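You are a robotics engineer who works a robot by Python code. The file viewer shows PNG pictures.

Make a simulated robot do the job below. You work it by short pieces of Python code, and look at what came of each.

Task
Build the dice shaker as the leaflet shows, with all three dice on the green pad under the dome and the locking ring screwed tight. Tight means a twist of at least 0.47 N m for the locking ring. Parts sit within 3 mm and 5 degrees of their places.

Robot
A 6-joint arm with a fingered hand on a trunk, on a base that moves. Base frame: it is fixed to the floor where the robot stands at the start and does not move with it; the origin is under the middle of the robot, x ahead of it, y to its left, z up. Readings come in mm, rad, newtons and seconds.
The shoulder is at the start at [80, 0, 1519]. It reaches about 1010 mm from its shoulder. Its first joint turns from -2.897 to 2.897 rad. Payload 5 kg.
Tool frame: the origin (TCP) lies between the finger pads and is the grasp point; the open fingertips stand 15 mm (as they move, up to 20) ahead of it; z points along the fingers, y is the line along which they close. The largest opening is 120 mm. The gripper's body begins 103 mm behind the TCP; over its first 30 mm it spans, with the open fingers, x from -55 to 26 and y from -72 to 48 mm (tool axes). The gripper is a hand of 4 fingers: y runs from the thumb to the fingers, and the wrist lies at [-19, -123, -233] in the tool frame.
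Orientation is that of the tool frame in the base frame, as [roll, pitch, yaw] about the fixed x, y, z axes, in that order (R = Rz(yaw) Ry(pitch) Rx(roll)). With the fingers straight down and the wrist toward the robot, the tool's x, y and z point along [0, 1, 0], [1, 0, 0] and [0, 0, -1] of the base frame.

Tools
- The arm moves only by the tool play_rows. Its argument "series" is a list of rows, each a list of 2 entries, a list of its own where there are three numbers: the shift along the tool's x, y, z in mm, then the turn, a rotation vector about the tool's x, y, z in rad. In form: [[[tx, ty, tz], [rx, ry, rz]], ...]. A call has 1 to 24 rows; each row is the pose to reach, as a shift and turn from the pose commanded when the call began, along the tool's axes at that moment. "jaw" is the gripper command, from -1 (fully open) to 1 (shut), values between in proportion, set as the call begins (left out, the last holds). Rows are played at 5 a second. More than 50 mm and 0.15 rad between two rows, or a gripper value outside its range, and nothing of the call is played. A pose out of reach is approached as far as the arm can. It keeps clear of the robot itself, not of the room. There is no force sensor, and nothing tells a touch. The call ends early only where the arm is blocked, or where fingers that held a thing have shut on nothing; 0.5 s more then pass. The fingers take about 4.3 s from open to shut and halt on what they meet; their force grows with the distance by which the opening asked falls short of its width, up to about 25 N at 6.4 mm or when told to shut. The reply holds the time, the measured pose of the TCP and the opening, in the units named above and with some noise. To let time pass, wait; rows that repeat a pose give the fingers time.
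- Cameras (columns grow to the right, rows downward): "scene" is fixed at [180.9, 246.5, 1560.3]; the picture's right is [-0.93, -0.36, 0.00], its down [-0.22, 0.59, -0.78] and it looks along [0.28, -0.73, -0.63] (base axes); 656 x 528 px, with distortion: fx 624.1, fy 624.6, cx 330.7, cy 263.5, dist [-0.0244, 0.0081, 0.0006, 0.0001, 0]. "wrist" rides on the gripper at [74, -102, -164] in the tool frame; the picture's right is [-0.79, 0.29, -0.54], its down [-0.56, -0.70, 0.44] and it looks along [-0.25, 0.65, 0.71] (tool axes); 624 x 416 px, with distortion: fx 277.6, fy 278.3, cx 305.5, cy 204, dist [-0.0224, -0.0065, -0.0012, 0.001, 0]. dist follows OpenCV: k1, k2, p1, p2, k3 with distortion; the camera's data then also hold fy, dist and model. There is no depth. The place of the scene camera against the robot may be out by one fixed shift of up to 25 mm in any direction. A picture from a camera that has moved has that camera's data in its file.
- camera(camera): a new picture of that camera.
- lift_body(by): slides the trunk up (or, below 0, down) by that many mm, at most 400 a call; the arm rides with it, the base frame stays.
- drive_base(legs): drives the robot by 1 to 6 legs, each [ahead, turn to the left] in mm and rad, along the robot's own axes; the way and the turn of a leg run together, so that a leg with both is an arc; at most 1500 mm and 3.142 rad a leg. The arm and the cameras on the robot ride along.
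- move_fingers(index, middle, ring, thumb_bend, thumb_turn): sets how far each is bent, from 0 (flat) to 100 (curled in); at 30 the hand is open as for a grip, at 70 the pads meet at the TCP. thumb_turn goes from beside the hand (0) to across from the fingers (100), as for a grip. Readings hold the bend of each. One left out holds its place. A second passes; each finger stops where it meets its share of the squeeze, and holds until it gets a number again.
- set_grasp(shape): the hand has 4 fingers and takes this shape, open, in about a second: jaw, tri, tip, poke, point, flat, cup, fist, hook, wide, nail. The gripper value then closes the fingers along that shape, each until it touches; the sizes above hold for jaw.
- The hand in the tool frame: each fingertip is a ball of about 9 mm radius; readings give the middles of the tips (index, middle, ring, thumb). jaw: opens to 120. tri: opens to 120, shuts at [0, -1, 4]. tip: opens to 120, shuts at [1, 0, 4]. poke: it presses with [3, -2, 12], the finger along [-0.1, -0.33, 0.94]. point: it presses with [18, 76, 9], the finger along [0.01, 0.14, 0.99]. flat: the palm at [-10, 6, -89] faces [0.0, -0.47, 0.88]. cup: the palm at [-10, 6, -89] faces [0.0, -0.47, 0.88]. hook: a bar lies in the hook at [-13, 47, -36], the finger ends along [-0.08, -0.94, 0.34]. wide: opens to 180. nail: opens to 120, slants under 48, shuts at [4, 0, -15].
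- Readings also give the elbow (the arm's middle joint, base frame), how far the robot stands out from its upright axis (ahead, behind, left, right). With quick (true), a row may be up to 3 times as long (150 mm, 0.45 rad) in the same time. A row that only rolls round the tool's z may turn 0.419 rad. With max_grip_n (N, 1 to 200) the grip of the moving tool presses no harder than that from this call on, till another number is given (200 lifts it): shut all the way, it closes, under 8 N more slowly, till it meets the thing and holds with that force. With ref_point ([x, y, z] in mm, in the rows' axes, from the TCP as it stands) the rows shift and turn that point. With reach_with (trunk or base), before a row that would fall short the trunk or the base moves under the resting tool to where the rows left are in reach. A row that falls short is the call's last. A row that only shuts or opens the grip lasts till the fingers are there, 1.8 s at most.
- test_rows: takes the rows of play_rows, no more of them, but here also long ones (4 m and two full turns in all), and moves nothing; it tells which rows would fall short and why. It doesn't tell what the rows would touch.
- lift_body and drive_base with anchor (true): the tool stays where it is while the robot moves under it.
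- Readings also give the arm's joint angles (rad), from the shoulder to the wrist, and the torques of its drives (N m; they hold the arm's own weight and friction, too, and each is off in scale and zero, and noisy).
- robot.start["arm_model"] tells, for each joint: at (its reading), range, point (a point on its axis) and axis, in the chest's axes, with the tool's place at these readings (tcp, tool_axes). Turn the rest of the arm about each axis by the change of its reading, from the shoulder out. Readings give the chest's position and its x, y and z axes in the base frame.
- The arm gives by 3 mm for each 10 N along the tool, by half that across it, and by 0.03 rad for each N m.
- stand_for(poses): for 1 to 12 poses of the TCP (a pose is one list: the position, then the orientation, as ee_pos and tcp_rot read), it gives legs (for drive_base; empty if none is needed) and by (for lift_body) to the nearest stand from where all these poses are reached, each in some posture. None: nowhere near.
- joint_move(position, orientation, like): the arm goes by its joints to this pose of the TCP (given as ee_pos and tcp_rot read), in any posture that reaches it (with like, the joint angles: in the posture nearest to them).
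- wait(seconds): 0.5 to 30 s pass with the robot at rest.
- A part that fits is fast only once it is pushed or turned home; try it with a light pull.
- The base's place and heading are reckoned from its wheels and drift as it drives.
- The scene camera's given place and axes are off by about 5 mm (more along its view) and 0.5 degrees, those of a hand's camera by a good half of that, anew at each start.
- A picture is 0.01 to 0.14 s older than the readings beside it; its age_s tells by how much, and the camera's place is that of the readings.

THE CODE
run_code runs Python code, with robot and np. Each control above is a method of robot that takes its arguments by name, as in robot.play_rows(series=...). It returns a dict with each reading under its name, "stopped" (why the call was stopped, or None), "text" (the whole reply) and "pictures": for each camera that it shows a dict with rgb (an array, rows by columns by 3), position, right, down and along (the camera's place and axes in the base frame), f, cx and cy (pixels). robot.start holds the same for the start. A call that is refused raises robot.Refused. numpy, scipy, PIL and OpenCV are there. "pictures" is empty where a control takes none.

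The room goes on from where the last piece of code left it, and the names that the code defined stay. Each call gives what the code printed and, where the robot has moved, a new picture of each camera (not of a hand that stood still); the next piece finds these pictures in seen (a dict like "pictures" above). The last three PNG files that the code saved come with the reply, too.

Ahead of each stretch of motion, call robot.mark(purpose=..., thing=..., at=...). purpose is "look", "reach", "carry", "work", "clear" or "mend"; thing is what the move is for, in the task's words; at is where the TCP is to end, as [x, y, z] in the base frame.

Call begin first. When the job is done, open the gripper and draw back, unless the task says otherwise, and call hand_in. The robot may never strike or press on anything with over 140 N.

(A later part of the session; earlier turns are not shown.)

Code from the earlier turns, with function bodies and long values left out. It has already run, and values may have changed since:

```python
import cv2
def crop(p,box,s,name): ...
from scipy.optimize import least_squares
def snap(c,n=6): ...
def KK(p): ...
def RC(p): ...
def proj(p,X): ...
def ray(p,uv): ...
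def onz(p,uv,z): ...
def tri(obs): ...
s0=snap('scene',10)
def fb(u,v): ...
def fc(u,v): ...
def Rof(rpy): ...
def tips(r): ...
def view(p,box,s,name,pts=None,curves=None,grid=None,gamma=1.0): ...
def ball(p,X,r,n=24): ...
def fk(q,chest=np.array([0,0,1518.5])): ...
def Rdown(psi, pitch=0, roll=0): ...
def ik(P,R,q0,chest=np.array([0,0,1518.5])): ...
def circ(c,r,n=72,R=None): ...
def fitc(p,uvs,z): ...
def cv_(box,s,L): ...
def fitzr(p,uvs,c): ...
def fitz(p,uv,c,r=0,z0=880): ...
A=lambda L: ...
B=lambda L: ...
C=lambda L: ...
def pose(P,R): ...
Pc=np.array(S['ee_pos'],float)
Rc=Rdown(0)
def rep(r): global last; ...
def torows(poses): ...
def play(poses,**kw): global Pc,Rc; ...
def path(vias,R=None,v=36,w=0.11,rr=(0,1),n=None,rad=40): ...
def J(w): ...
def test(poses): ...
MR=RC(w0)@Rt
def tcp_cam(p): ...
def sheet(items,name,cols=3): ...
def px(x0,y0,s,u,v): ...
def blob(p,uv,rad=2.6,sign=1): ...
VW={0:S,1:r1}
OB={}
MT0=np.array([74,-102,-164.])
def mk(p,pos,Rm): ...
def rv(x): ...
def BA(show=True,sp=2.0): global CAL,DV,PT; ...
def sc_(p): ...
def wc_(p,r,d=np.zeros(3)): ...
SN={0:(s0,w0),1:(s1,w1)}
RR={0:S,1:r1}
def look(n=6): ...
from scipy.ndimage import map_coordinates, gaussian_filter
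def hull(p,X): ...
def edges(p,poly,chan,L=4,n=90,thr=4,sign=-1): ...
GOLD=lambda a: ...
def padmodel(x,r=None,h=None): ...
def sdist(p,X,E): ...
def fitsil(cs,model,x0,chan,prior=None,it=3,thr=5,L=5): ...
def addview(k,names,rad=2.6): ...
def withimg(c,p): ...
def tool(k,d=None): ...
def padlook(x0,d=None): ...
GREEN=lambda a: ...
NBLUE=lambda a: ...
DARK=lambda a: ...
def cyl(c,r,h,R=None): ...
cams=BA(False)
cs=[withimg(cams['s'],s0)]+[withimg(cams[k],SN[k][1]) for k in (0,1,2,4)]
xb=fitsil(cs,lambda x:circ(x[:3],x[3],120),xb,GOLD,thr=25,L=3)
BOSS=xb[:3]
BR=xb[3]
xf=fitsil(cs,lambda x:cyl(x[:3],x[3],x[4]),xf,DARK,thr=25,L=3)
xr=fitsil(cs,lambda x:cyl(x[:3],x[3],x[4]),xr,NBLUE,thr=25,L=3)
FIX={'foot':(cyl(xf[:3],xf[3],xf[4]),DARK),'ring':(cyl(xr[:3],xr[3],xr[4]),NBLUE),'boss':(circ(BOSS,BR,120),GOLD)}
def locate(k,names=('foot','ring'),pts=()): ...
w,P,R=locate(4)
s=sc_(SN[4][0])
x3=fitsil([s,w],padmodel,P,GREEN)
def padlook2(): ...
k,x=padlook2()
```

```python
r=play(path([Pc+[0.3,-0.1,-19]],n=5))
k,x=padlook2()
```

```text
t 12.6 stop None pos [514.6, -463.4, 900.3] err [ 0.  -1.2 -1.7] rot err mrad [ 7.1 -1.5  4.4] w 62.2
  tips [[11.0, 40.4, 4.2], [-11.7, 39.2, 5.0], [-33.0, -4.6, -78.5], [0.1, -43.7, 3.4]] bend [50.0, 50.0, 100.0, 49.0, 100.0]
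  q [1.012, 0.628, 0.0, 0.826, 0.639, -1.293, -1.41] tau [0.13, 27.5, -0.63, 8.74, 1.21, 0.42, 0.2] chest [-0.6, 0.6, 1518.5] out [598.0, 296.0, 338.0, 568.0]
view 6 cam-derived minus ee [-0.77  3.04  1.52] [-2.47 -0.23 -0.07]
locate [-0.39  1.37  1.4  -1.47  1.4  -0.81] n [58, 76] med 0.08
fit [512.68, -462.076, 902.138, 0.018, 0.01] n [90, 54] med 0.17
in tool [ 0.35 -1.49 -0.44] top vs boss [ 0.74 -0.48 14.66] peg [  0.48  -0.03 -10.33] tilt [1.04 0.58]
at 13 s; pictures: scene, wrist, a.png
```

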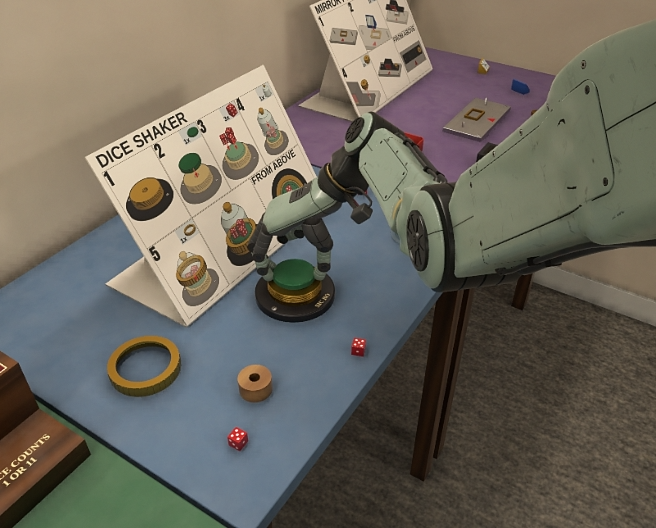

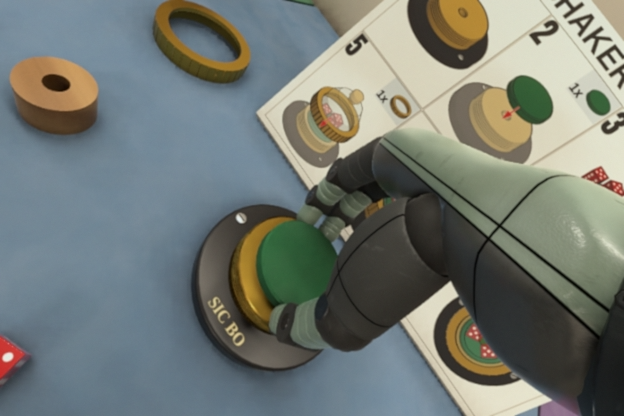

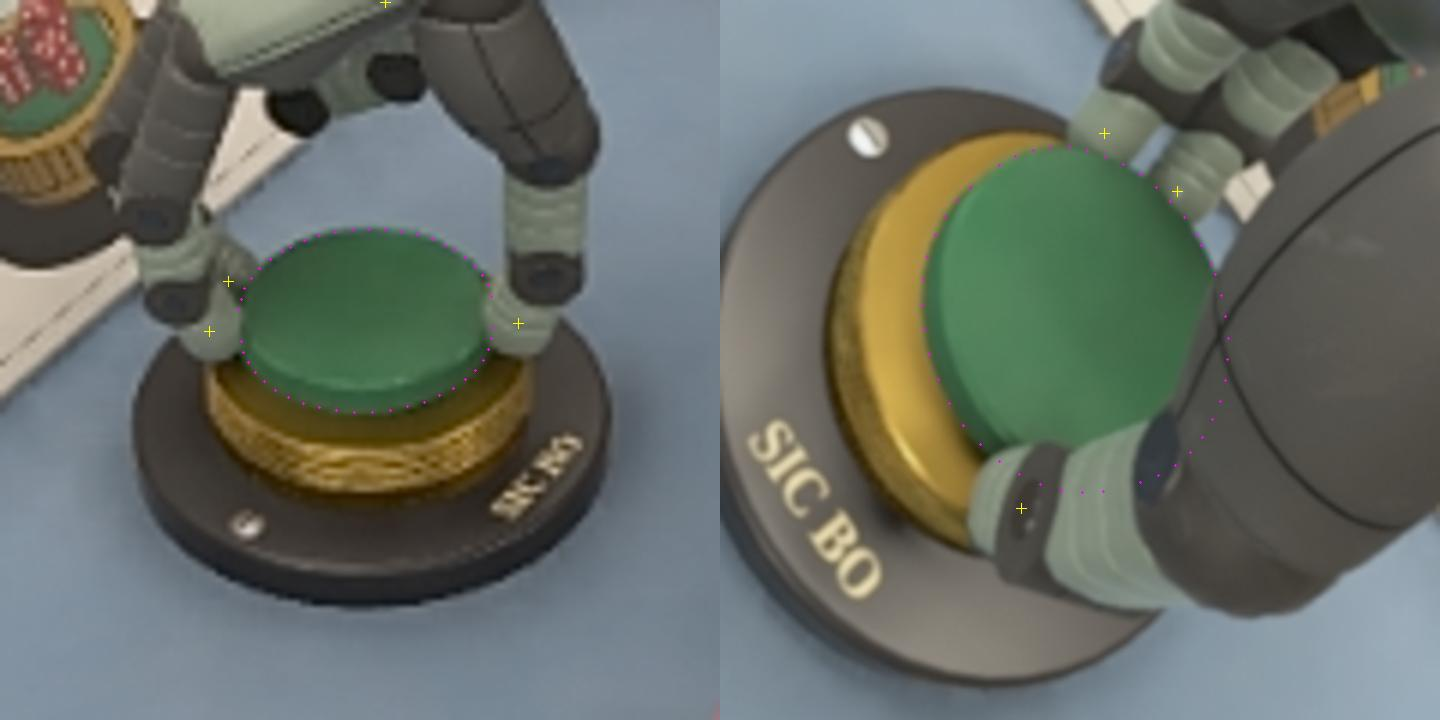

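```python
r=play(path([Pc+[-0.4,0.2,-2.5]],n=1))
robot.mark(purpose='clear',thing='green pad',at=[514,-462,925])
r=play([(Pc,Rc)]*3+path([Pc+[0,0,24]],n=3),jaw=J(80))
k=look();w,P,R=locate(k);s=sc_(SN[k][0])
x=fitsil([s,w],padmodel,np.r_[BOSS+[0,0,11],0,0],GREEN);print(x[:3]-BOSS)
sheet([(s,(235,210,355,330),6,dict(gamma=.75)),(w,(170,190,370,390),3.6,dict(gamma=.75))],'a.png',2)
```

```text
t 13.2 stop None pos [514.7, -463.5, 899.9] err [ 0.5 -1.5  0.4] rot err mrad [ 3.1 -5.9  3.5] w 62.2
  tips [[11.0, 40.4, 4.2], [-12.9, 39.3, 4.1], [-33.0, -4.6, -78.5], [0.1, -43.7, 3.4]] bend [50.0, 50.0, 100.0, 49.0, 100.0]
  q [1.012, 0.628, 0.0, 0.82, 0.642, -1.288, -1.415] tau [0.27, 25.64, -0.51, 6.97, 0.78, 0.79, 0.09] chest [0.6, 0.3, 1518.8] out [598.0, 296.0, 338.0, 567.0]
t 15.8 stop None pos [512.8, -462.9, 923.0] err [-1.4 -0.9 -0.5] rot err mrad [-0.2  2.7  4.3] w 79.3
  tips [[10.9, 47.8, 3.9], [-11.0, 49.5, 4.4], [-32.7, -7.5, -64.7], [0.7, -50.4, 3.0]] bend [44.0, 43.0, 95.0, 43.0, 99.0]
  q [1.011, 0.607, 0.0, 0.929, 0.621, -1.358, -1.36] tau [-0.06, 27.85, -0.62, 7.96, 1.05, 0.31, 0.22] chest [0.1, -1.3, 1520.2] out [602.0, 296.0, 338.0, 567.0]
view 7 cam-derived minus ee [ 0.86  2.29 -0.42] [-1.55 -2.53  0.88]
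locate [ 1.08  0.8  -1.49 -1.15 -1.4  -0.07] n [68, 83] med 0.08
fit [512.245, -461.916, 897.415, 0.005, 0.014] n [90, 74] med 0.16
[ 0.3  -0.32  9.94]
at 16 s; pictures: scene, wrist, a.png
```

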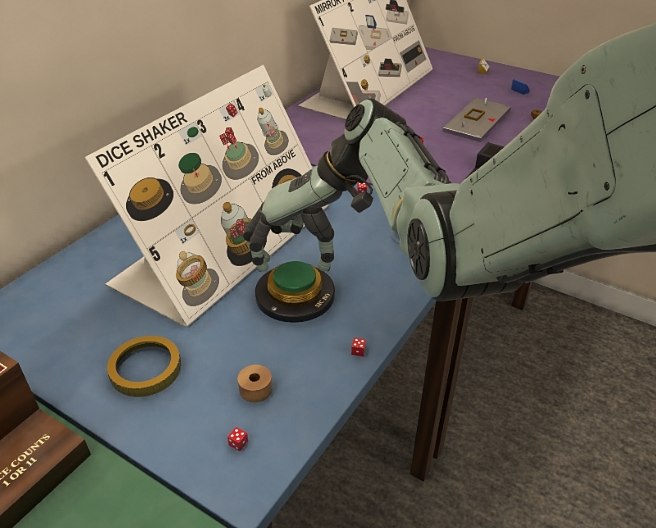

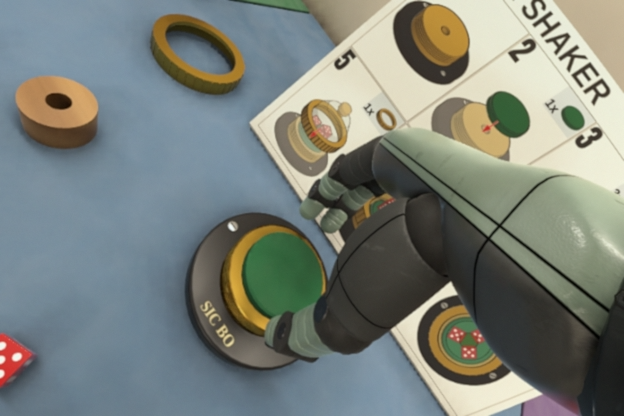

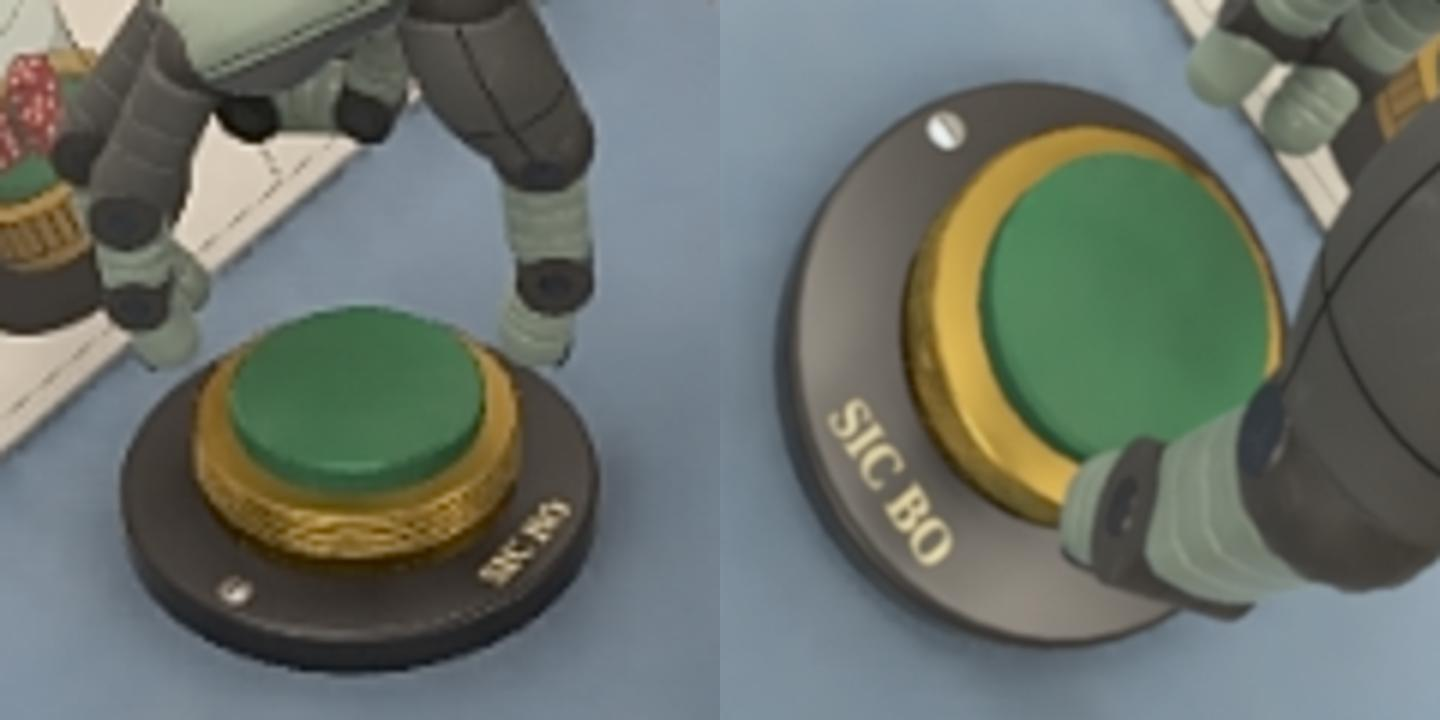

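```python
print(SN[7][0]['position'],SN[7][0]['along'],last['robot x, y, heading'],last['trunk travel left (down, up)'],last['chest axes'])
def shift(a,b,box):
    g=lambda p:p['f32'].mean(2)[box[1]:box[3],box[0]:box[2]].astype(np.float32)
    M=np.eye(2,3,dtype=np.float32);_,M=cv2.findTransformECC(g(a),g(b),M,cv2.MOTION_TRANSLATION,(3,100,1e-6),None,3);return M[:,2]
for k in range(1,8): print(k,[shift(s0,SN[k][0],b) for b in [(100,325,190,400),(90,130,170,220),(310,0,420,110)]])
w4=withimg(cams[4],SN[4][1])
n=np.cross(PT['leafTL']-PT['leafBL'],PT['leafTR']-PT['leafTL']);n/=np.linalg.norm(n)
ex=PT['leafTR']-PT['leafTL'];ex/=np.linalg.norm(ex);ey=PT['leafTL']-PT['leafBL'];ey-=ex*(ex@ey);ey/=np.linalg.norm(ey)
def onleaf(p,uv):
    d=ray(p,uv);X=p['position']+d*((PT['leafBL']-p['position'])@n)/(d@n);return np.array([X@ex,X@ey])
f=lambda u,v,r=1.5:onleaf(w4,blob(w4,px(400,280,4.5,u-1170,v),r))
a,b=f(1362,117,4),f(1583,431,4);c=(a+b)/2;print(a-c,b-c)
D=[f(1420,249),f(1475,326),f(1521,252)];print([(np.linalg.norm(d-c).round(2),np.degrees(np.arctan2(*(d-c)[::-1])).round(1)) for d in D])
pp_=[f(1457,311),f(1492,313),f(1493,342),f(1458,341)];print('pip spacing',[np.linalg.norm(pp_[i]-pp_[i-1]).round(2) for i in range(4)])
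print([PT['d1_%d'%i] for i in range(5)])
Q=[onz(w4,blob(w4,px(0,325,8,*q),7),870.2) for q in [(85,292),(92,186),(213,268),(80,402)]];print(Q,np.degrees(np.arctan2(*(Q[2]-Q[3])[1::-1])),np.degrees(np.arctan2(*(Q[2]-Q[1])[1::-1])))
print('screw heading',np.degrees(np.arctan2(*(PT['screw']-BOSS)[1::-1])))
s=sc_(s0);print('die3',onz(s,px(345,170,10,173,151),870.2))
view(s0,(348,175,378,203),25,'a.png')
```

```text
[ 180.9  246.5 1560.3] [ 0.28 -0.73 -0.63] [1.1, -0.5, -0.001] [-798.0, 42.0] [[1.0, 0.0, 0.0], [0.0, 1.0, 0.0002], [0.0, -0.0002, 1.0]]
1 [array([-0.,  0.], dtype=float32), array([-0.01, -0.01], dtype=float32), array([-0.01, -0.  ], dtype=float32)]
2 [array([0.01, 0.02], dtype=float32), array([-0.01, -0.01], dtype=float32), array([-0.01, -0.  ], dtype=float32)]
3 [array([0.02, 0.02], dtype=float32), array([-0.01, -0.01], dtype=float32), array([-0.01, -0.  ], dtype=float32)]
4 [array([-0.01,  0.  ], dtype=float32), array([-0., -0.], dtype=float32), array([-0.03, -0.12], dtype=float32)]
5 [array([-0.01,  0.  ], dtype=float32), array([-0., -0.], dtype=float32), array([-0. , -0.1], dtype=float32)]
6 [array([-0., -0.], dtype=float32), array([-0.  ,  0.01], dtype=float32), array([-0.01, -0.  ], dtype=float32)]
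7 [array([-0.01, -0.  ], dtype=float32), array([-0., -0.], dtype=float32), array([-0.02, -0.11], dtype=float32)]
[-44.49  -0.09] [44.49  0.09]
[(np.float64(12.64), np.float64(-148.3)), (np.float64(13.25), np.float64(-30.1)), (np.float64(12.45), np.float64(88.7))]
pip spacing [np.float64(7.1), np.float64(7.31), np.float64(6.94), np.float64(7.29)]
[array([ 464.67, -161.63,  869.81]), array([ 468.53, -167.07,  870.08]), array([ 459.14, -165.56,  869.75]), array([ 460.72, -156.12,  869.8 ]), array([ 470.09, -157.73,  870.01])]
[array([ 369.03, -376.37,  870.2 ]), array([ 373.13, -370.97,  870.2 ]), array([ 374.44, -380.47,  870.2 ]), array([ 364.92, -381.78,  870.2 ])] 7.827515745296985 -82.10481131972996
screw heading 79.01716223594286
die3 [ 509.16 -809.77  870.2 ]
at 16 s; pictures: a.png
```

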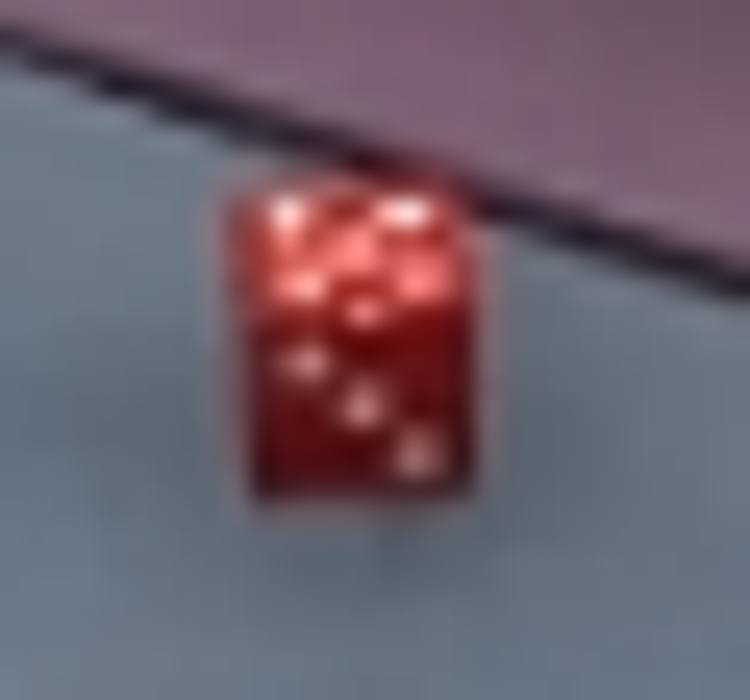

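```python
TZ=852.1
D1=np.array([464.6,-161.6,870.]);D2=np.array([369.0,-376.4,870.2]);D3=np.array([509.2,-809.8,870.2])
PADT=np.array([512.1,-461.7,897.4])
PL={h:PADT+[17*np.cos(np.radians(h)),17*np.sin(np.radians(h)),18] for h in(-11,109,-131)}
robot.mark(purpose='reach',thing='first die',at=[464.6,-161.6,867.5])
rep(robot.set_grasp(shape='tip'))
r=play(path([(505,-420,945),(470,-195,935),(465.5,-162.3,895)],Rdown(-9.4),v=30),jaw=J(40))
k=look();w=wc_(SN[k][1],r);s=sc_(SN[k][0]);T=tips(r)
sheet([(s,(170,330,310,470),5,dict(gamma=.75,pts=proj(s,T))),(w,(200,170,400,370),3.6,dict(gamma=.75,pts=proj(w,np.vstack([T,D1]))))],'a.png',2)
```

```text
t 16.7 stop None pos [512.8, -463.0, 922.7] err [-1.4 -1.  -0.8] rot err mrad [0.  1.8 3.4] w 119.9
  tips [[0.8, 69.2, 2.6], [-12.1, -5.1, -49.8], [-32.7, -7.5, -64.7], [-0.6, -69.7, 1.7]] bend [30.0, 90.0, 95.0, 30.0, 97.0]
  q [1.011, 0.609, 0.0, 0.927, 0.621, -1.356, -1.36] tau [-0.14, 27.24, -0.67, 7.83, 1.1, 0.38, 0.2] chest [0.2, -1.4, 1520.2] out [593.0, 296.0, 338.0, 568.0]
t 20.0 stop None pos [464.5, -162.7, 894.3] err [-1.  -0.4 -0.7] rot err mrad [-0.7  1.7 -2.7] w 38.2
  tips [[0.0, 30.3, 5.0], [-11.4, -4.3, -55.5], [-32.7, -7.5, -64.7], [0.4, -30.4, 3.5]] bend [55.0, 93.0, 95.0, 58.0, 100.0]
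  q [0.555, -0.18, 0.0, 1.911, 0.253, -1.136, -0.426] tau [0.47, 9.61, -0.65, 9.3, 0.47, 1.36, 0.17] chest [0.1, -1.0, 1520.2] out [525.0, 296.0, 338.0, 338.0]
view 8 cam-derived minus ee [ 0.49  1.86 -0.19] [-0.5   1.22  1.76]
at 20 s; pictures: scene, wrist, a.png
```

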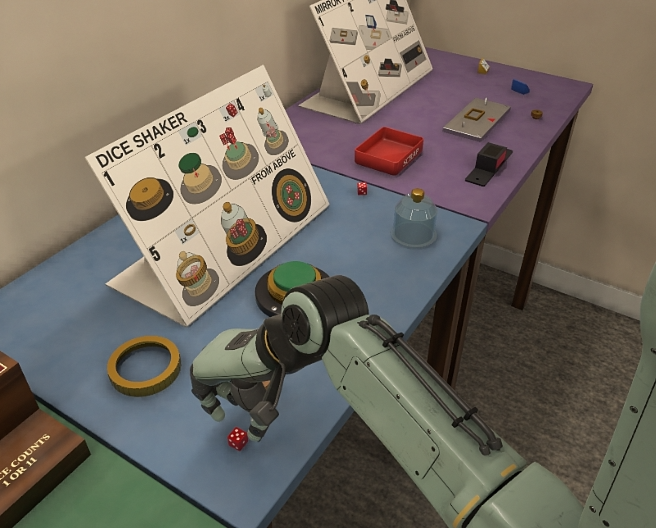

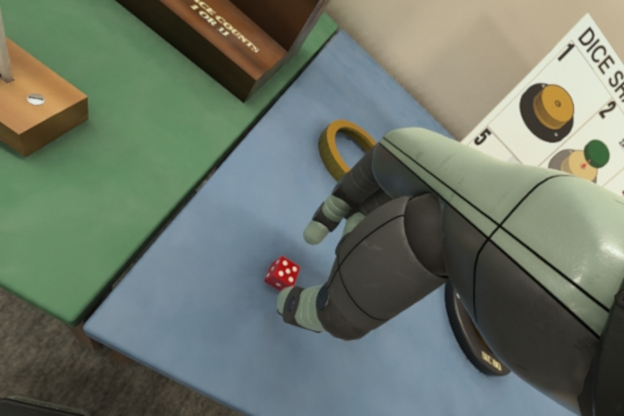

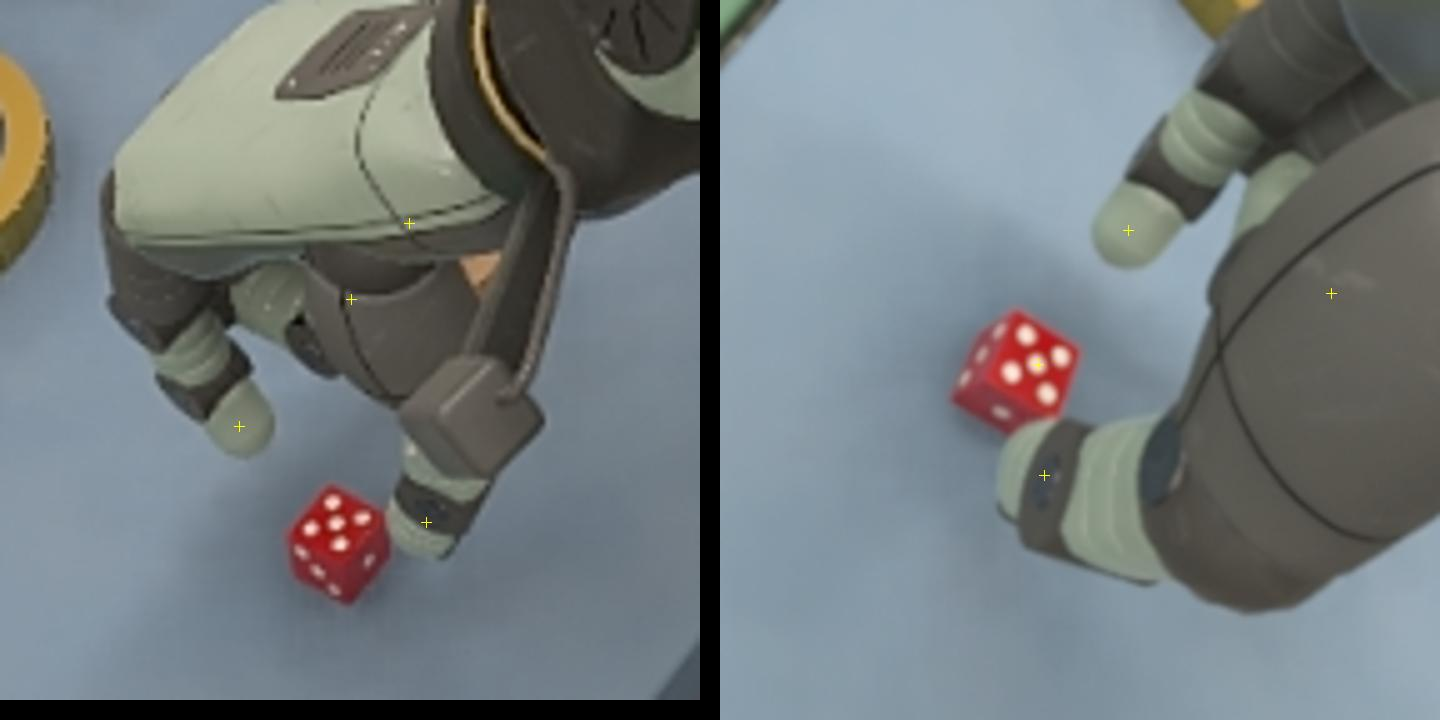

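```python
r=play(path([(465.5,-161.5,868.8)],n=3),jaw=J(28))
r=play([(Pc,Rc)],jaw=J(6),max_grip_n=9)
def pips(x):
    R=rv(x[3:6]);return x[:3]+np.array([[0,0,0],[1,1,0],[1,-1,0],[-1,-1,0],[-1,1,0]])*4.77@R.T
def show(k,X,d=np.zeros(3),half=50,name='a.png',pts=None):
    w=wc_(SN[k][1],RR[k],d);s=sc_(SN[k][0]);T=tips(RR[k])+d
    if pts is not None:T=np.vstack([T,pts])
    c=proj(s,X)[0].astype(int)
    sheet([(s,(c[0]-half,c[1]-half,c[0]+half,c[1]+half),350/half,dict(gamma=.75,pts=proj(s,T))),(w,(230,195,370,335),5,dict(gamma=.75,pts=proj(w,T)))],name,2)
k=look();show(k,D1)
```

```text
t 21.1 stop None pos [465.7, -161.3, 867.3] err [ 0.2  0.2 -1.5] rot err mrad [-0.7  1.7 -0.7] w 29.1
  tips [[0.9, 23.5, 4.6], [-11.0, -4.2, -54.6], [-32.7, -7.5, -64.7], [0.0, -23.5, 2.7]] bend [60.0, 93.0, 95.0, 60.0, 100.0]
  q [0.552, -0.182, 0.0, 1.833, 0.264, -1.058, -0.447] tau [-0.14, 9.29, -0.66, 9.32, 0.36, 1.24, 0.25] chest [0.2, -1.2, 1520.2] out [522.0, 296.0, 338.0, 338.0]
t 22.2 stop None pos [465.4, -161.3, 867.3] err [-0.1  0.2 -1.5] rot err mrad [-0.7  1.7 -2.7] w 18.9
  tips [[1.3, 15.4, 3.9], [-11.1, -4.6, -60.6], [-33.1, -8.4, -70.7], [0.4, -16.8, 2.0]] bend [65.0, 96.0, 98.0, 64.0, 100.0]
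  q [0.552, -0.182, 0.0, 1.833, 0.264, -1.058, -0.447] tau [-0.08, 10.16, -0.48, 9.15, 0.44, 1.29, 0.22] chest [0.1, -1.2, 1520.2] out [517.0, 296.0, 338.0, 338.0]
view 9 cam-derived minus ee [1.5  1.49 2.68] [-0.41 -3.02  4.23]
at 22 s; pictures: scene, wrist, a.png
```

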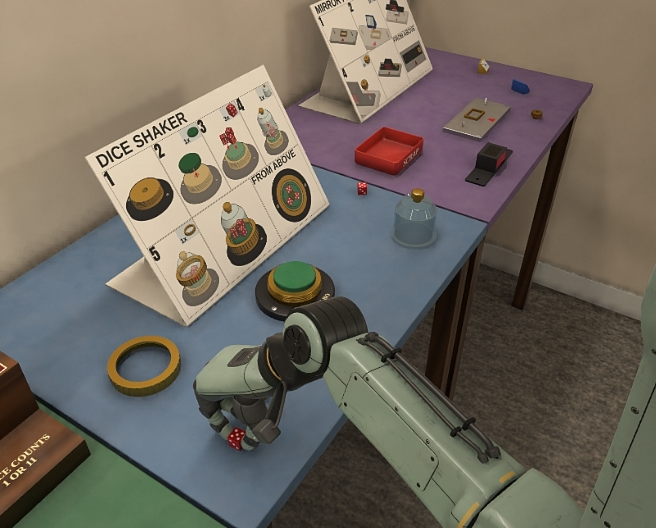

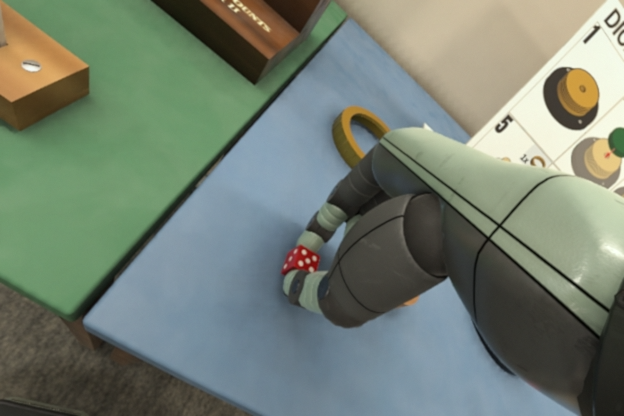

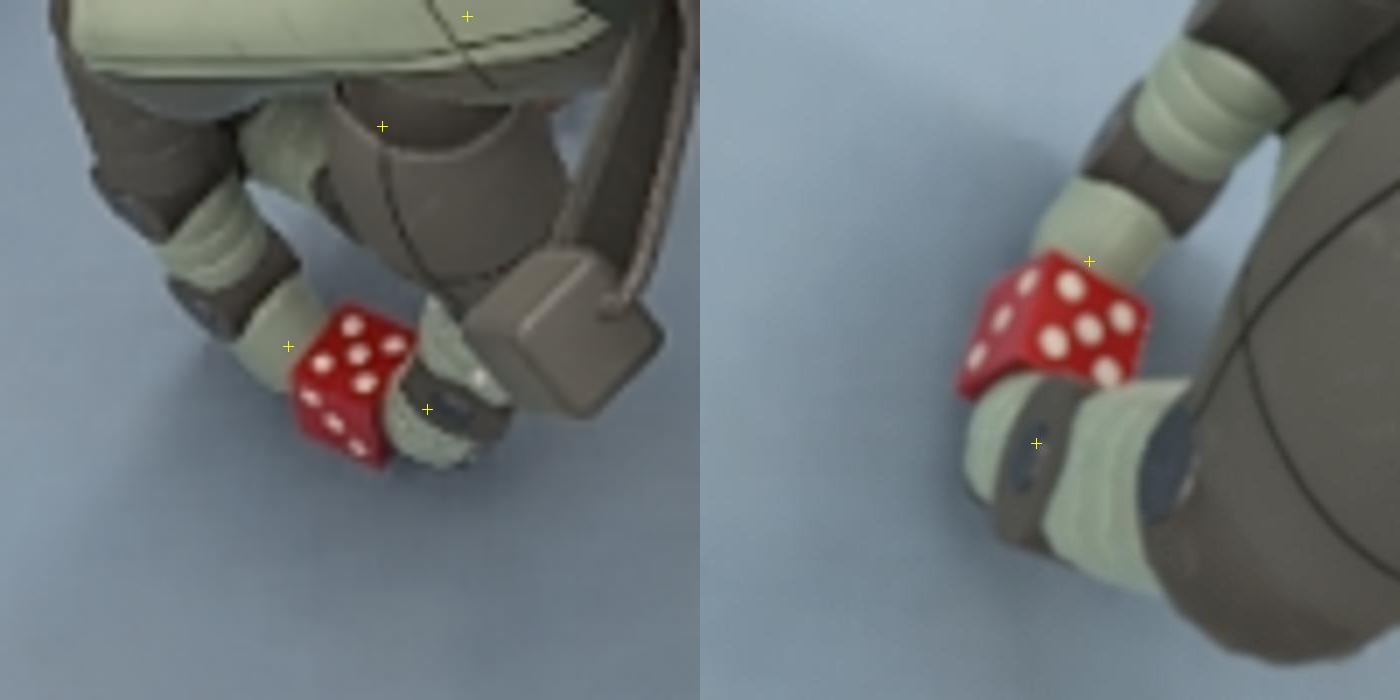

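```python
def diefit(w,s,X,psi,z=None,srad=1.3):
    x=np.r_[X,0,0,np.radians(psi)]
    g=w['f32'][...,1:].mean(2)-.5*w['f32'][...,0]*0
    red=(w['f32'][...,0]-w['f32'][...,1])
    uv=proj(w,pips(x));mid=np.array([(uv[i]+uv[1+i%4])/2 for i in range(1,5)]);best=None
    for du in np.arange(-7,7.1,.5):
        for dv in np.arange(-7,7.1,.5):
            sc=map_coordinates(g,[uv[:,1]+dv,uv[:,0]+du],order=1).mean()+map_coordinates(red,[mid[:,1]+dv,mid[:,0]+du],order=1).mean()
            if best is None or sc>best[0]:best=(sc,du,dv)
    rad=.42*np.linalg.norm(uv[1:]-uv[0],axis=1).mean()
    U=np.array([blob(w,q+best[1:],rad) for q in uv])
    if z is not None:
        f=lambda y:(proj(w,pips(np.r_[y[:2],z,0,0,y[2]]))-U).ravel();o=least_squares(f,x[[0,1,5]],loss='soft_l1',f_scale=.3);x=np.r_[o.x[:2],z,0,0,o.x[2]]
    else:
        X1=onz(w,U[0],X[2]);us=blob(s,proj(s,X1)[0],srad)
        f=lambda y:np.r_[(proj(w,pips(y))-U).ravel(),proj(s,y[:3])[0]-us,y[3:5]*1.];o=least_squares(f,x,loss='soft_l1',f_scale=.3);x=o.x
    print('die',x[:3],'angles',np.degrees(x[3:]),'res',np.abs(o.fun).max().round(2));return x
robot.mark(purpose='carry',thing='first die',at=[528.8,-464.9,913])
G=PL[-11]
r=play(path([(Pc[0],Pc[1],930),(G[0]+.5,G[1],945),(G[0]+.5,G[1],921)],Rdown(-11),v=30,rad=35))
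k=look();w,P,R=locate(k);s=sc_(SN[k][0]);x=diefit(w,s,P+[0,0,2.7],-11);print('off',x[:3]-G,'in tool',R.T@(x[:3]-P));show(k,G,P-r['ee_pos'],pts=pips(x))
```

```text
t 25.9 stop None pos [531.1, -465.1, 920.8] err [ 1.81 -0.16 -0.2 ] rot err mrad [ 2.6 -2.1  2.2] w 18.3
  tips [[1.3, 15.4, 3.9], [-10.8, -2.1, -68.8], [-32.8, -5.0, -78.1], [0.8, -16.6, 3.3]] bend [65.0, 100.0, 100.0, 64.0, 100.0]
  q [0.956, 0.483, 0.0, 1.129, 0.476, -1.161, -0.859] tau [-0.35, 24.88, -0.73, 8.91, 0.72, 1.02, 0.27] chest [0.1, -1.3, 1520.2] out [583.0, 296.0, 338.0, 528.0]
view 10 cam-derived minus ee [-0.3   1.88 -0.09] [ 0.07 -0.01  4.11]
locate [-0.85  0.94 -1.16  0.58  4.83  2.75] n [74, 63] med 0.12
die [ 530.38 -463.09  923.52] angles [ 0.72  0.62 -7.93] res 0.56
off [1.59 1.85 8.12] in tool [ 1.08 -0.08 -3.88]
at 26 s; pictures: scene, wrist, a.png
```

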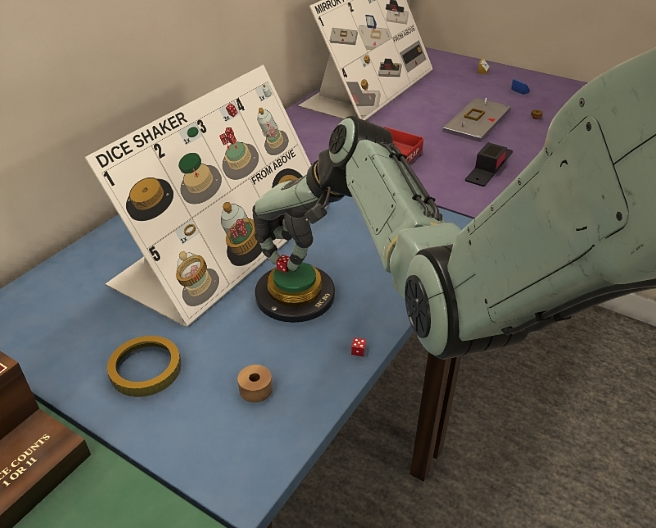

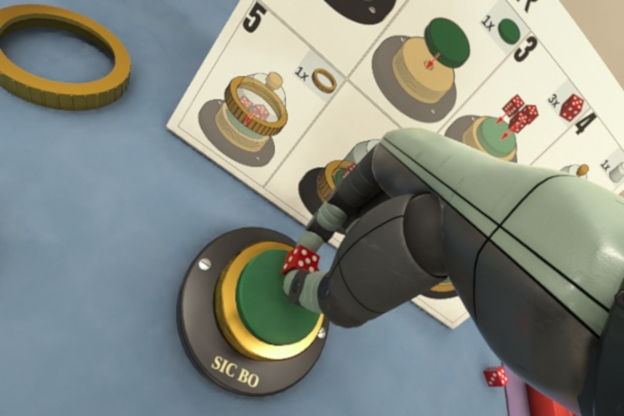

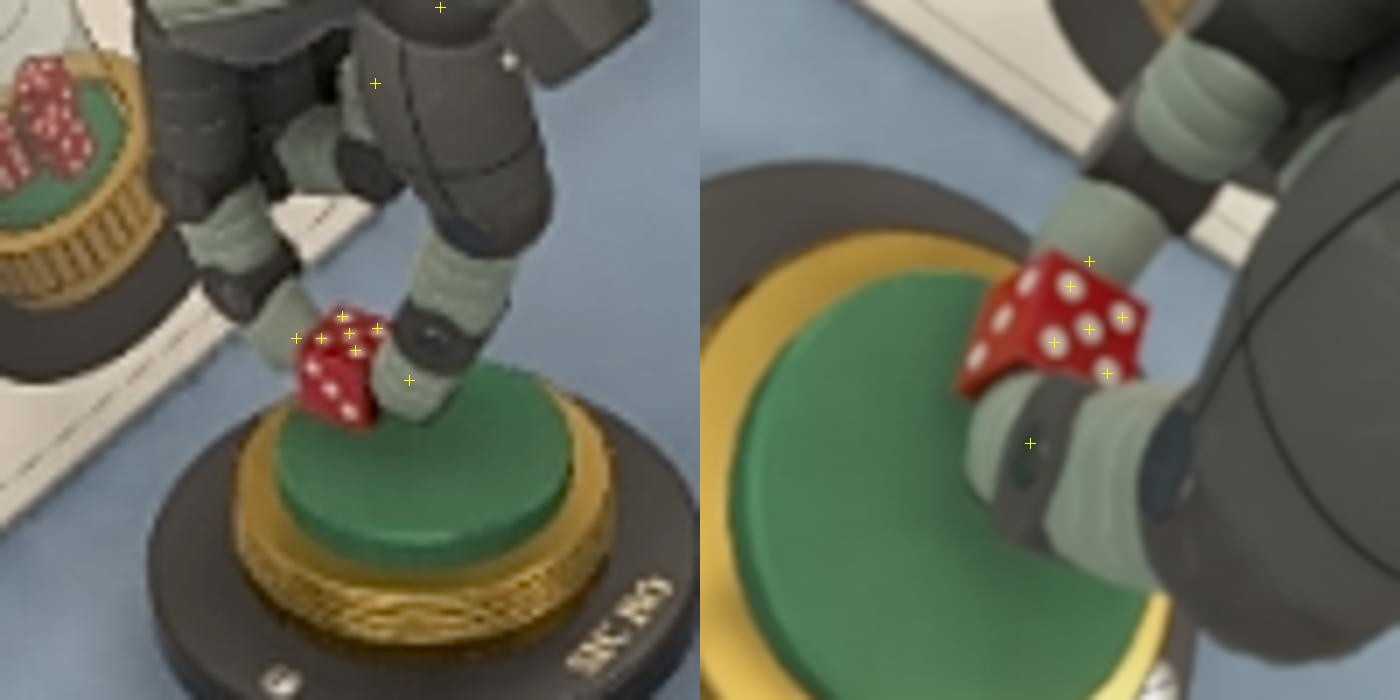

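```python
r=play(path([Pc+[-1.8,-1.4,-7.0]],Rdown(-13.3),n=2))
robot.mark(purpose='clear',thing='first die',at=[528,-466,950])
r=play([(Pc,Rc)],jaw=J(34))
k=look();w,P,R=locate(k);s=sc_(SN[k][0]);x=diefit(w,s,G,-11,z=G[2]);print('off',x[:3]-G,'in tool',R.T@(x[:3]-P));show(k,G,P-r['ee_pos'],pts=pips(x))
if np.linalg.norm(x[:2]-G[:2])<2.2:
    robot.mark(purpose='reach',thing='second die',at=[369,-376.4,867.5])
    r=play(path([(Pc[0],Pc[1],960),(385,-385,935),(D2[0]+.5,D2[1],892)],Rdown(7.9),v=28,rad=22,rr=(.15,.9)),jaw=J(38))
    k=look();w=wc_(SN[k][1],r);s=sc_(SN[k][0]);x=diefit(w,s,D2,7.9,z=870.1);show(k,D2,name='b.png',pts=pips(x))
```

```text
t 26.5 stop None pos [526.7, -467.5, 912.8] err [-0.79 -1.16 -1.2 ] rot err mrad [ 5.  -4.9  1.3] w 18.0
  tips [[1.3, 15.4, 3.9], [-10.8, -2.1, -68.8], [-32.8, -5.0, -78.1], [0.8, -16.6, 3.3]] bend [65.0, 100.0, 100.0, 65.0, 100.0]
  q [0.958, 0.473, 0.0, 1.127, 0.463, -1.133, -0.824] tau [-0.27, 25.26, -0.72, 9.16, 0.65, 1.07, 0.27] chest [0.1, -1.5, 1520.2] out [580.0, 296.0, 338.0, 531.0]
t 28.1 stop None pos [526.7, -467.3, 912.9] err [-0.79 -0.96 -1.1 ] rot err mrad [ 3.5 -2.5  1.3] w 34.4
  tips [[0.5, 26.2, 4.6], [-10.9, -3.9, -57.2], [-34.0, -8.1, -65.4], [0.3, -26.8, 3.4]] bend [58.0, 94.0, 95.0, 58.0, 100.0]
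  q [0.956, 0.471, 0.0, 1.129, 0.463, -1.133, -0.824] tau [-0.13, 25.28, -0.67, 9.09, 0.78, 0.99, 0.24] chest [0.2, -1.3, 1520.2] out [586.0, 296.0, 338.0, 531.0]
view 11 cam-derived minus ee [1.68 2.69 0.21] [-1.62 -1.32  0.12]
locate [ 0.98  1.04  0.43 -0.45  3.03  3.04] n [75, 44] med 0.11
die [ 528.41 -465.98  915.4 ] angles [  0.     0.   -11.74] res 0.1
off [-0.38 -1.03  0.  ] in tool [ 0.45  0.64 -2.07]
t 30.8 stop None pos [369.1, -378.1, 893.2] err [-0.4 -1.7  1.2] rot err mrad [ 2.1 -0.3  2.3] w 37.8
  tips [[0.7, 28.0, 4.6], [-11.4, -3.6, -55.4], [-34.0, -8.1, -65.4], [-0.6, -29.4, 2.2]] bend [57.0, 93.0, 95.0, 57.0, 100.0]
  q [1.182, 0.166, 0.0, 1.522, 0.625, -1.518, -1.3] tau [-0.25, 17.74, -0.8, 8.46, 1.03, 0.42, 0.26] chest [-0.0, -1.2, 1520.2] out [425.0, 296.0, 338.0, 468.0]
view 12 cam-derived minus ee [ 0.67  2.78 -0.72] [-1.55  1.77 -0.77]
die [ 370.08 -378.18  870.1 ] angles [0.   0.   8.07] res 0.1
at 31 s; pictures: scene, wrist, a.png, b.png
```

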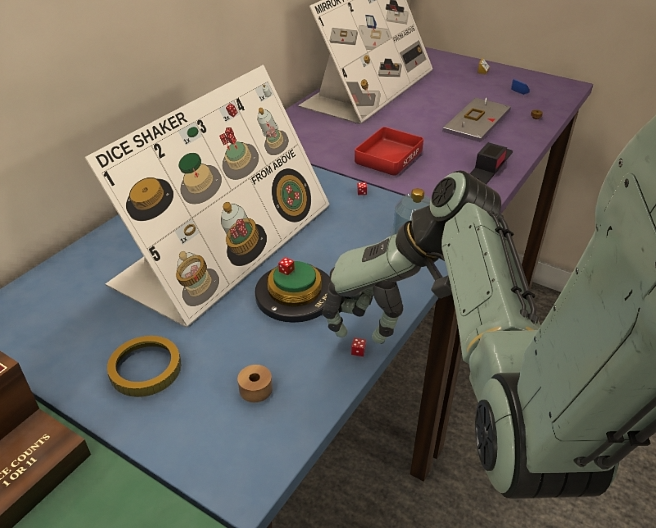

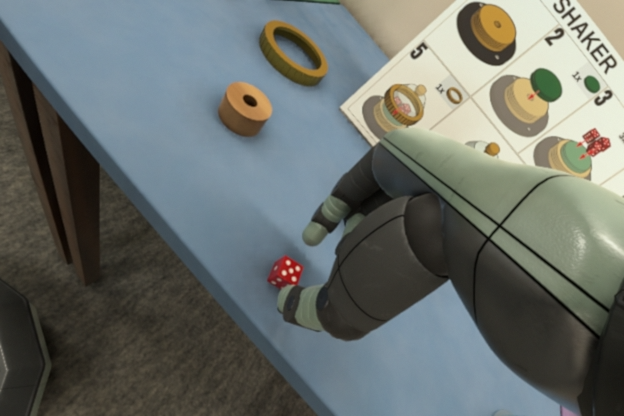

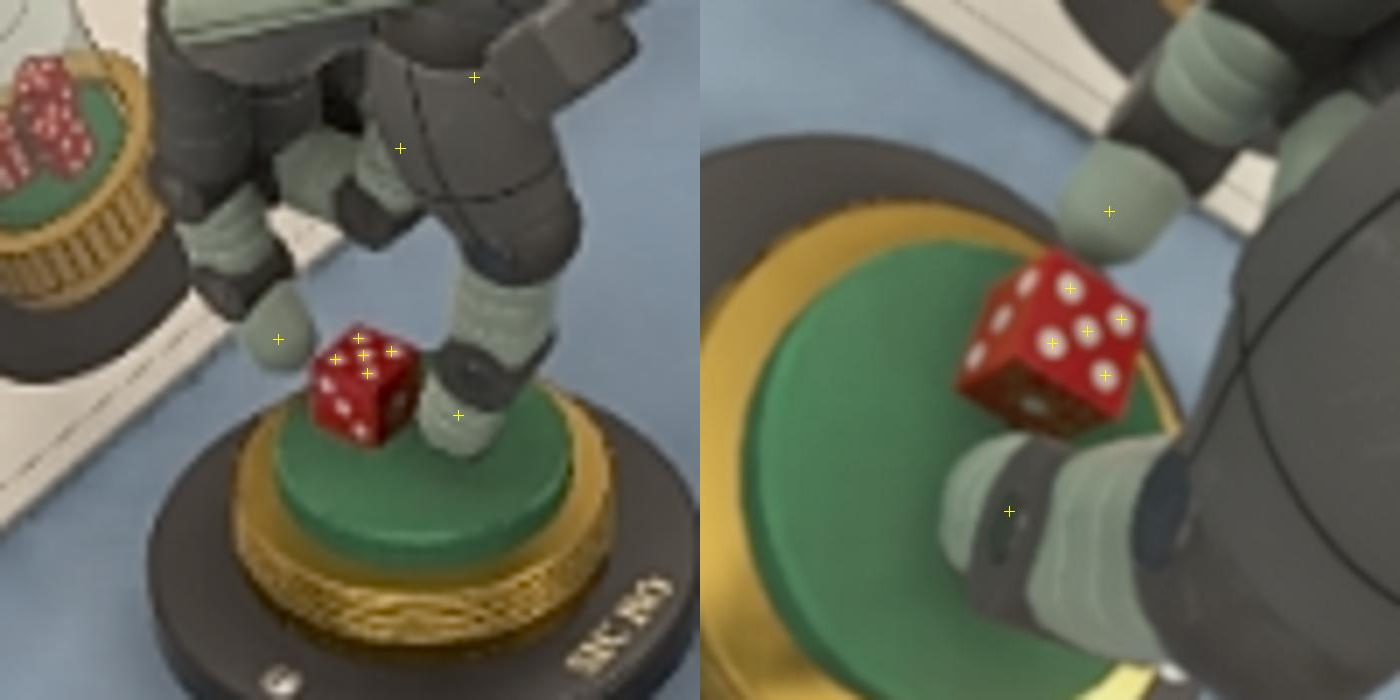

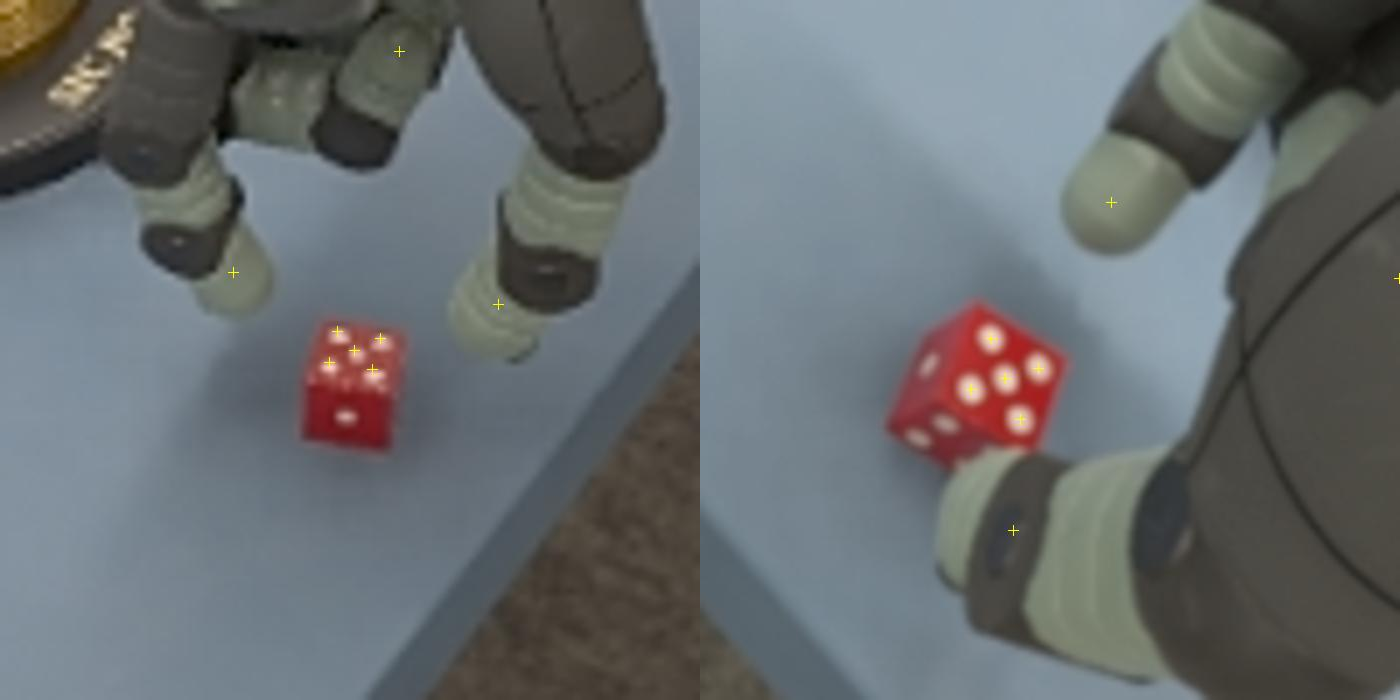

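```python
r=play(path([(Pc[0]+.8,Pc[1]-.3,867.8)],n=3),jaw=J(28))
r=play([(Pc,Rc)],jaw=J(6),max_grip_n=9)
k=look();w=wc_(SN[k][1],r);x=diefit(w,None,D2,7.9,z=870.1);show(k,D2,name='b.png',pts=pips(x))
inhand=Rof(r['tcp_rot']).T@(x[:3]-r['ee_pos']);dpsi=np.degrees(x[5])-7.9;print(inhand,dpsi)
if 14<r['grip_width']<21 and abs(dpsi)<8:
    G=PL[109]
    robot.mark(purpose='carry',thing='second die',at=[float(G[0]),float(G[1]),913])
    r=play(path([(Pc[0],Pc[1],935),(G[0],G[1],945),(G[0],G[1],921)],Rdown(19-dpsi),v=26,rad=35,rr=(.1,.85)))
    k=look();w,P,R=locate(k);s=sc_(SN[k][0]);x=diefit(w,s,P+[0,0,2.7],19);print('off',x[:3]-G,'in tool',R.T@(x[:3]-P));show(k,G,P-r['ee_pos'],pts=pips(x))
```

```text
t 31.8 stop None pos [369.6, -377.3, 867.8] err [-0.7 -0.6  0. ] rot err mrad [ 4.  -0.   2.3] w 30.4
  tips [[1.4, 20.7, 3.0], [-11.4, -3.6, -55.4], [-34.0, -8.1, -65.4], [0.1, -21.5, 2.6]] bend [62.0, 93.0, 95.0, 60.0, 100.0]
  q [1.18, 0.169, 0.0, 1.443, 0.627, -1.457, -1.34] tau [0.15, 17.33, -0.67, 8.32, 1.1, 0.43, 0.17] chest [0.1, -1.3, 1520.2] out [424.0, 296.0, 338.0, 467.0]
t 33.1 stop None pos [369.6, -377.2, 867.8] err [-0.7 -0.5  0. ] rot err mrad [ 2.1 -0.3  2.3] w 16.6
  tips [[1.9, 16.1, 5.1], [-11.3, -3.4, -63.0], [-32.8, -8.1, -72.5], [0.5, -17.1, 2.8]] bend [65.0, 97.0, 99.0, 65.0, 100.0]
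  q [1.18, 0.169, 0.0, 1.443, 0.627, -1.457, -1.34] tau [-0.14, 17.73, -0.49, 8.4, 1.16, 0.37, 0.21] chest [0.1, -1.2, 1520.2] out [423.0, 296.0, 338.0, 467.0]
view 13 cam-derived minus ee [ 1.33  1.15 -0.28] [ 0.8   0.16 -0.91]
die [ 370.59 -376.81  870.1 ] angles [ 0.    0.   10.05] res 1.24
[ 0.25  1.04 -2.3 ] 2.145106117022591
t 35.8 stop None pos [506.1, -447.4, 918.7] err [-0.47 -1.77 -2.3 ] rot err mrad [-2.   3.1  2. ] w 16.5
  tips [[1.9, 16.1, 5.1], [-11.5, -2.9, -69.5], [-33.2, -4.9, -77.6], [0.5, -17.1, 2.8]] bend [65.0, 100.0, 100.0, 65.0, 100.0]
  q [1.009, 0.571, 0.0, 0.981, 0.627, -1.396, -1.367] tau [0.32, 26.18, -0.51, 8.32, 1.13, 0.28, 0.27] chest [0.2, -1.3, 1520.2] out [564.0, 296.0, 338.0, 559.0]
view 14 cam-derived minus ee [1.11 1.85 1.45] [ 0.27 -0.78 -1.35]
locate [ 0.12  1.52  0.13 -0.2   0.84 -0.85] n [67, 81] med 0.08
die [ 506.16 -444.98  922.55] angles [-0.39  0.98 19.68] res 0.76
off [-0.41  0.64  7.15] in tool [ 0.87  0.19 -3.72]
at 36 s; pictures: scene, wrist, b.png, a.png
```

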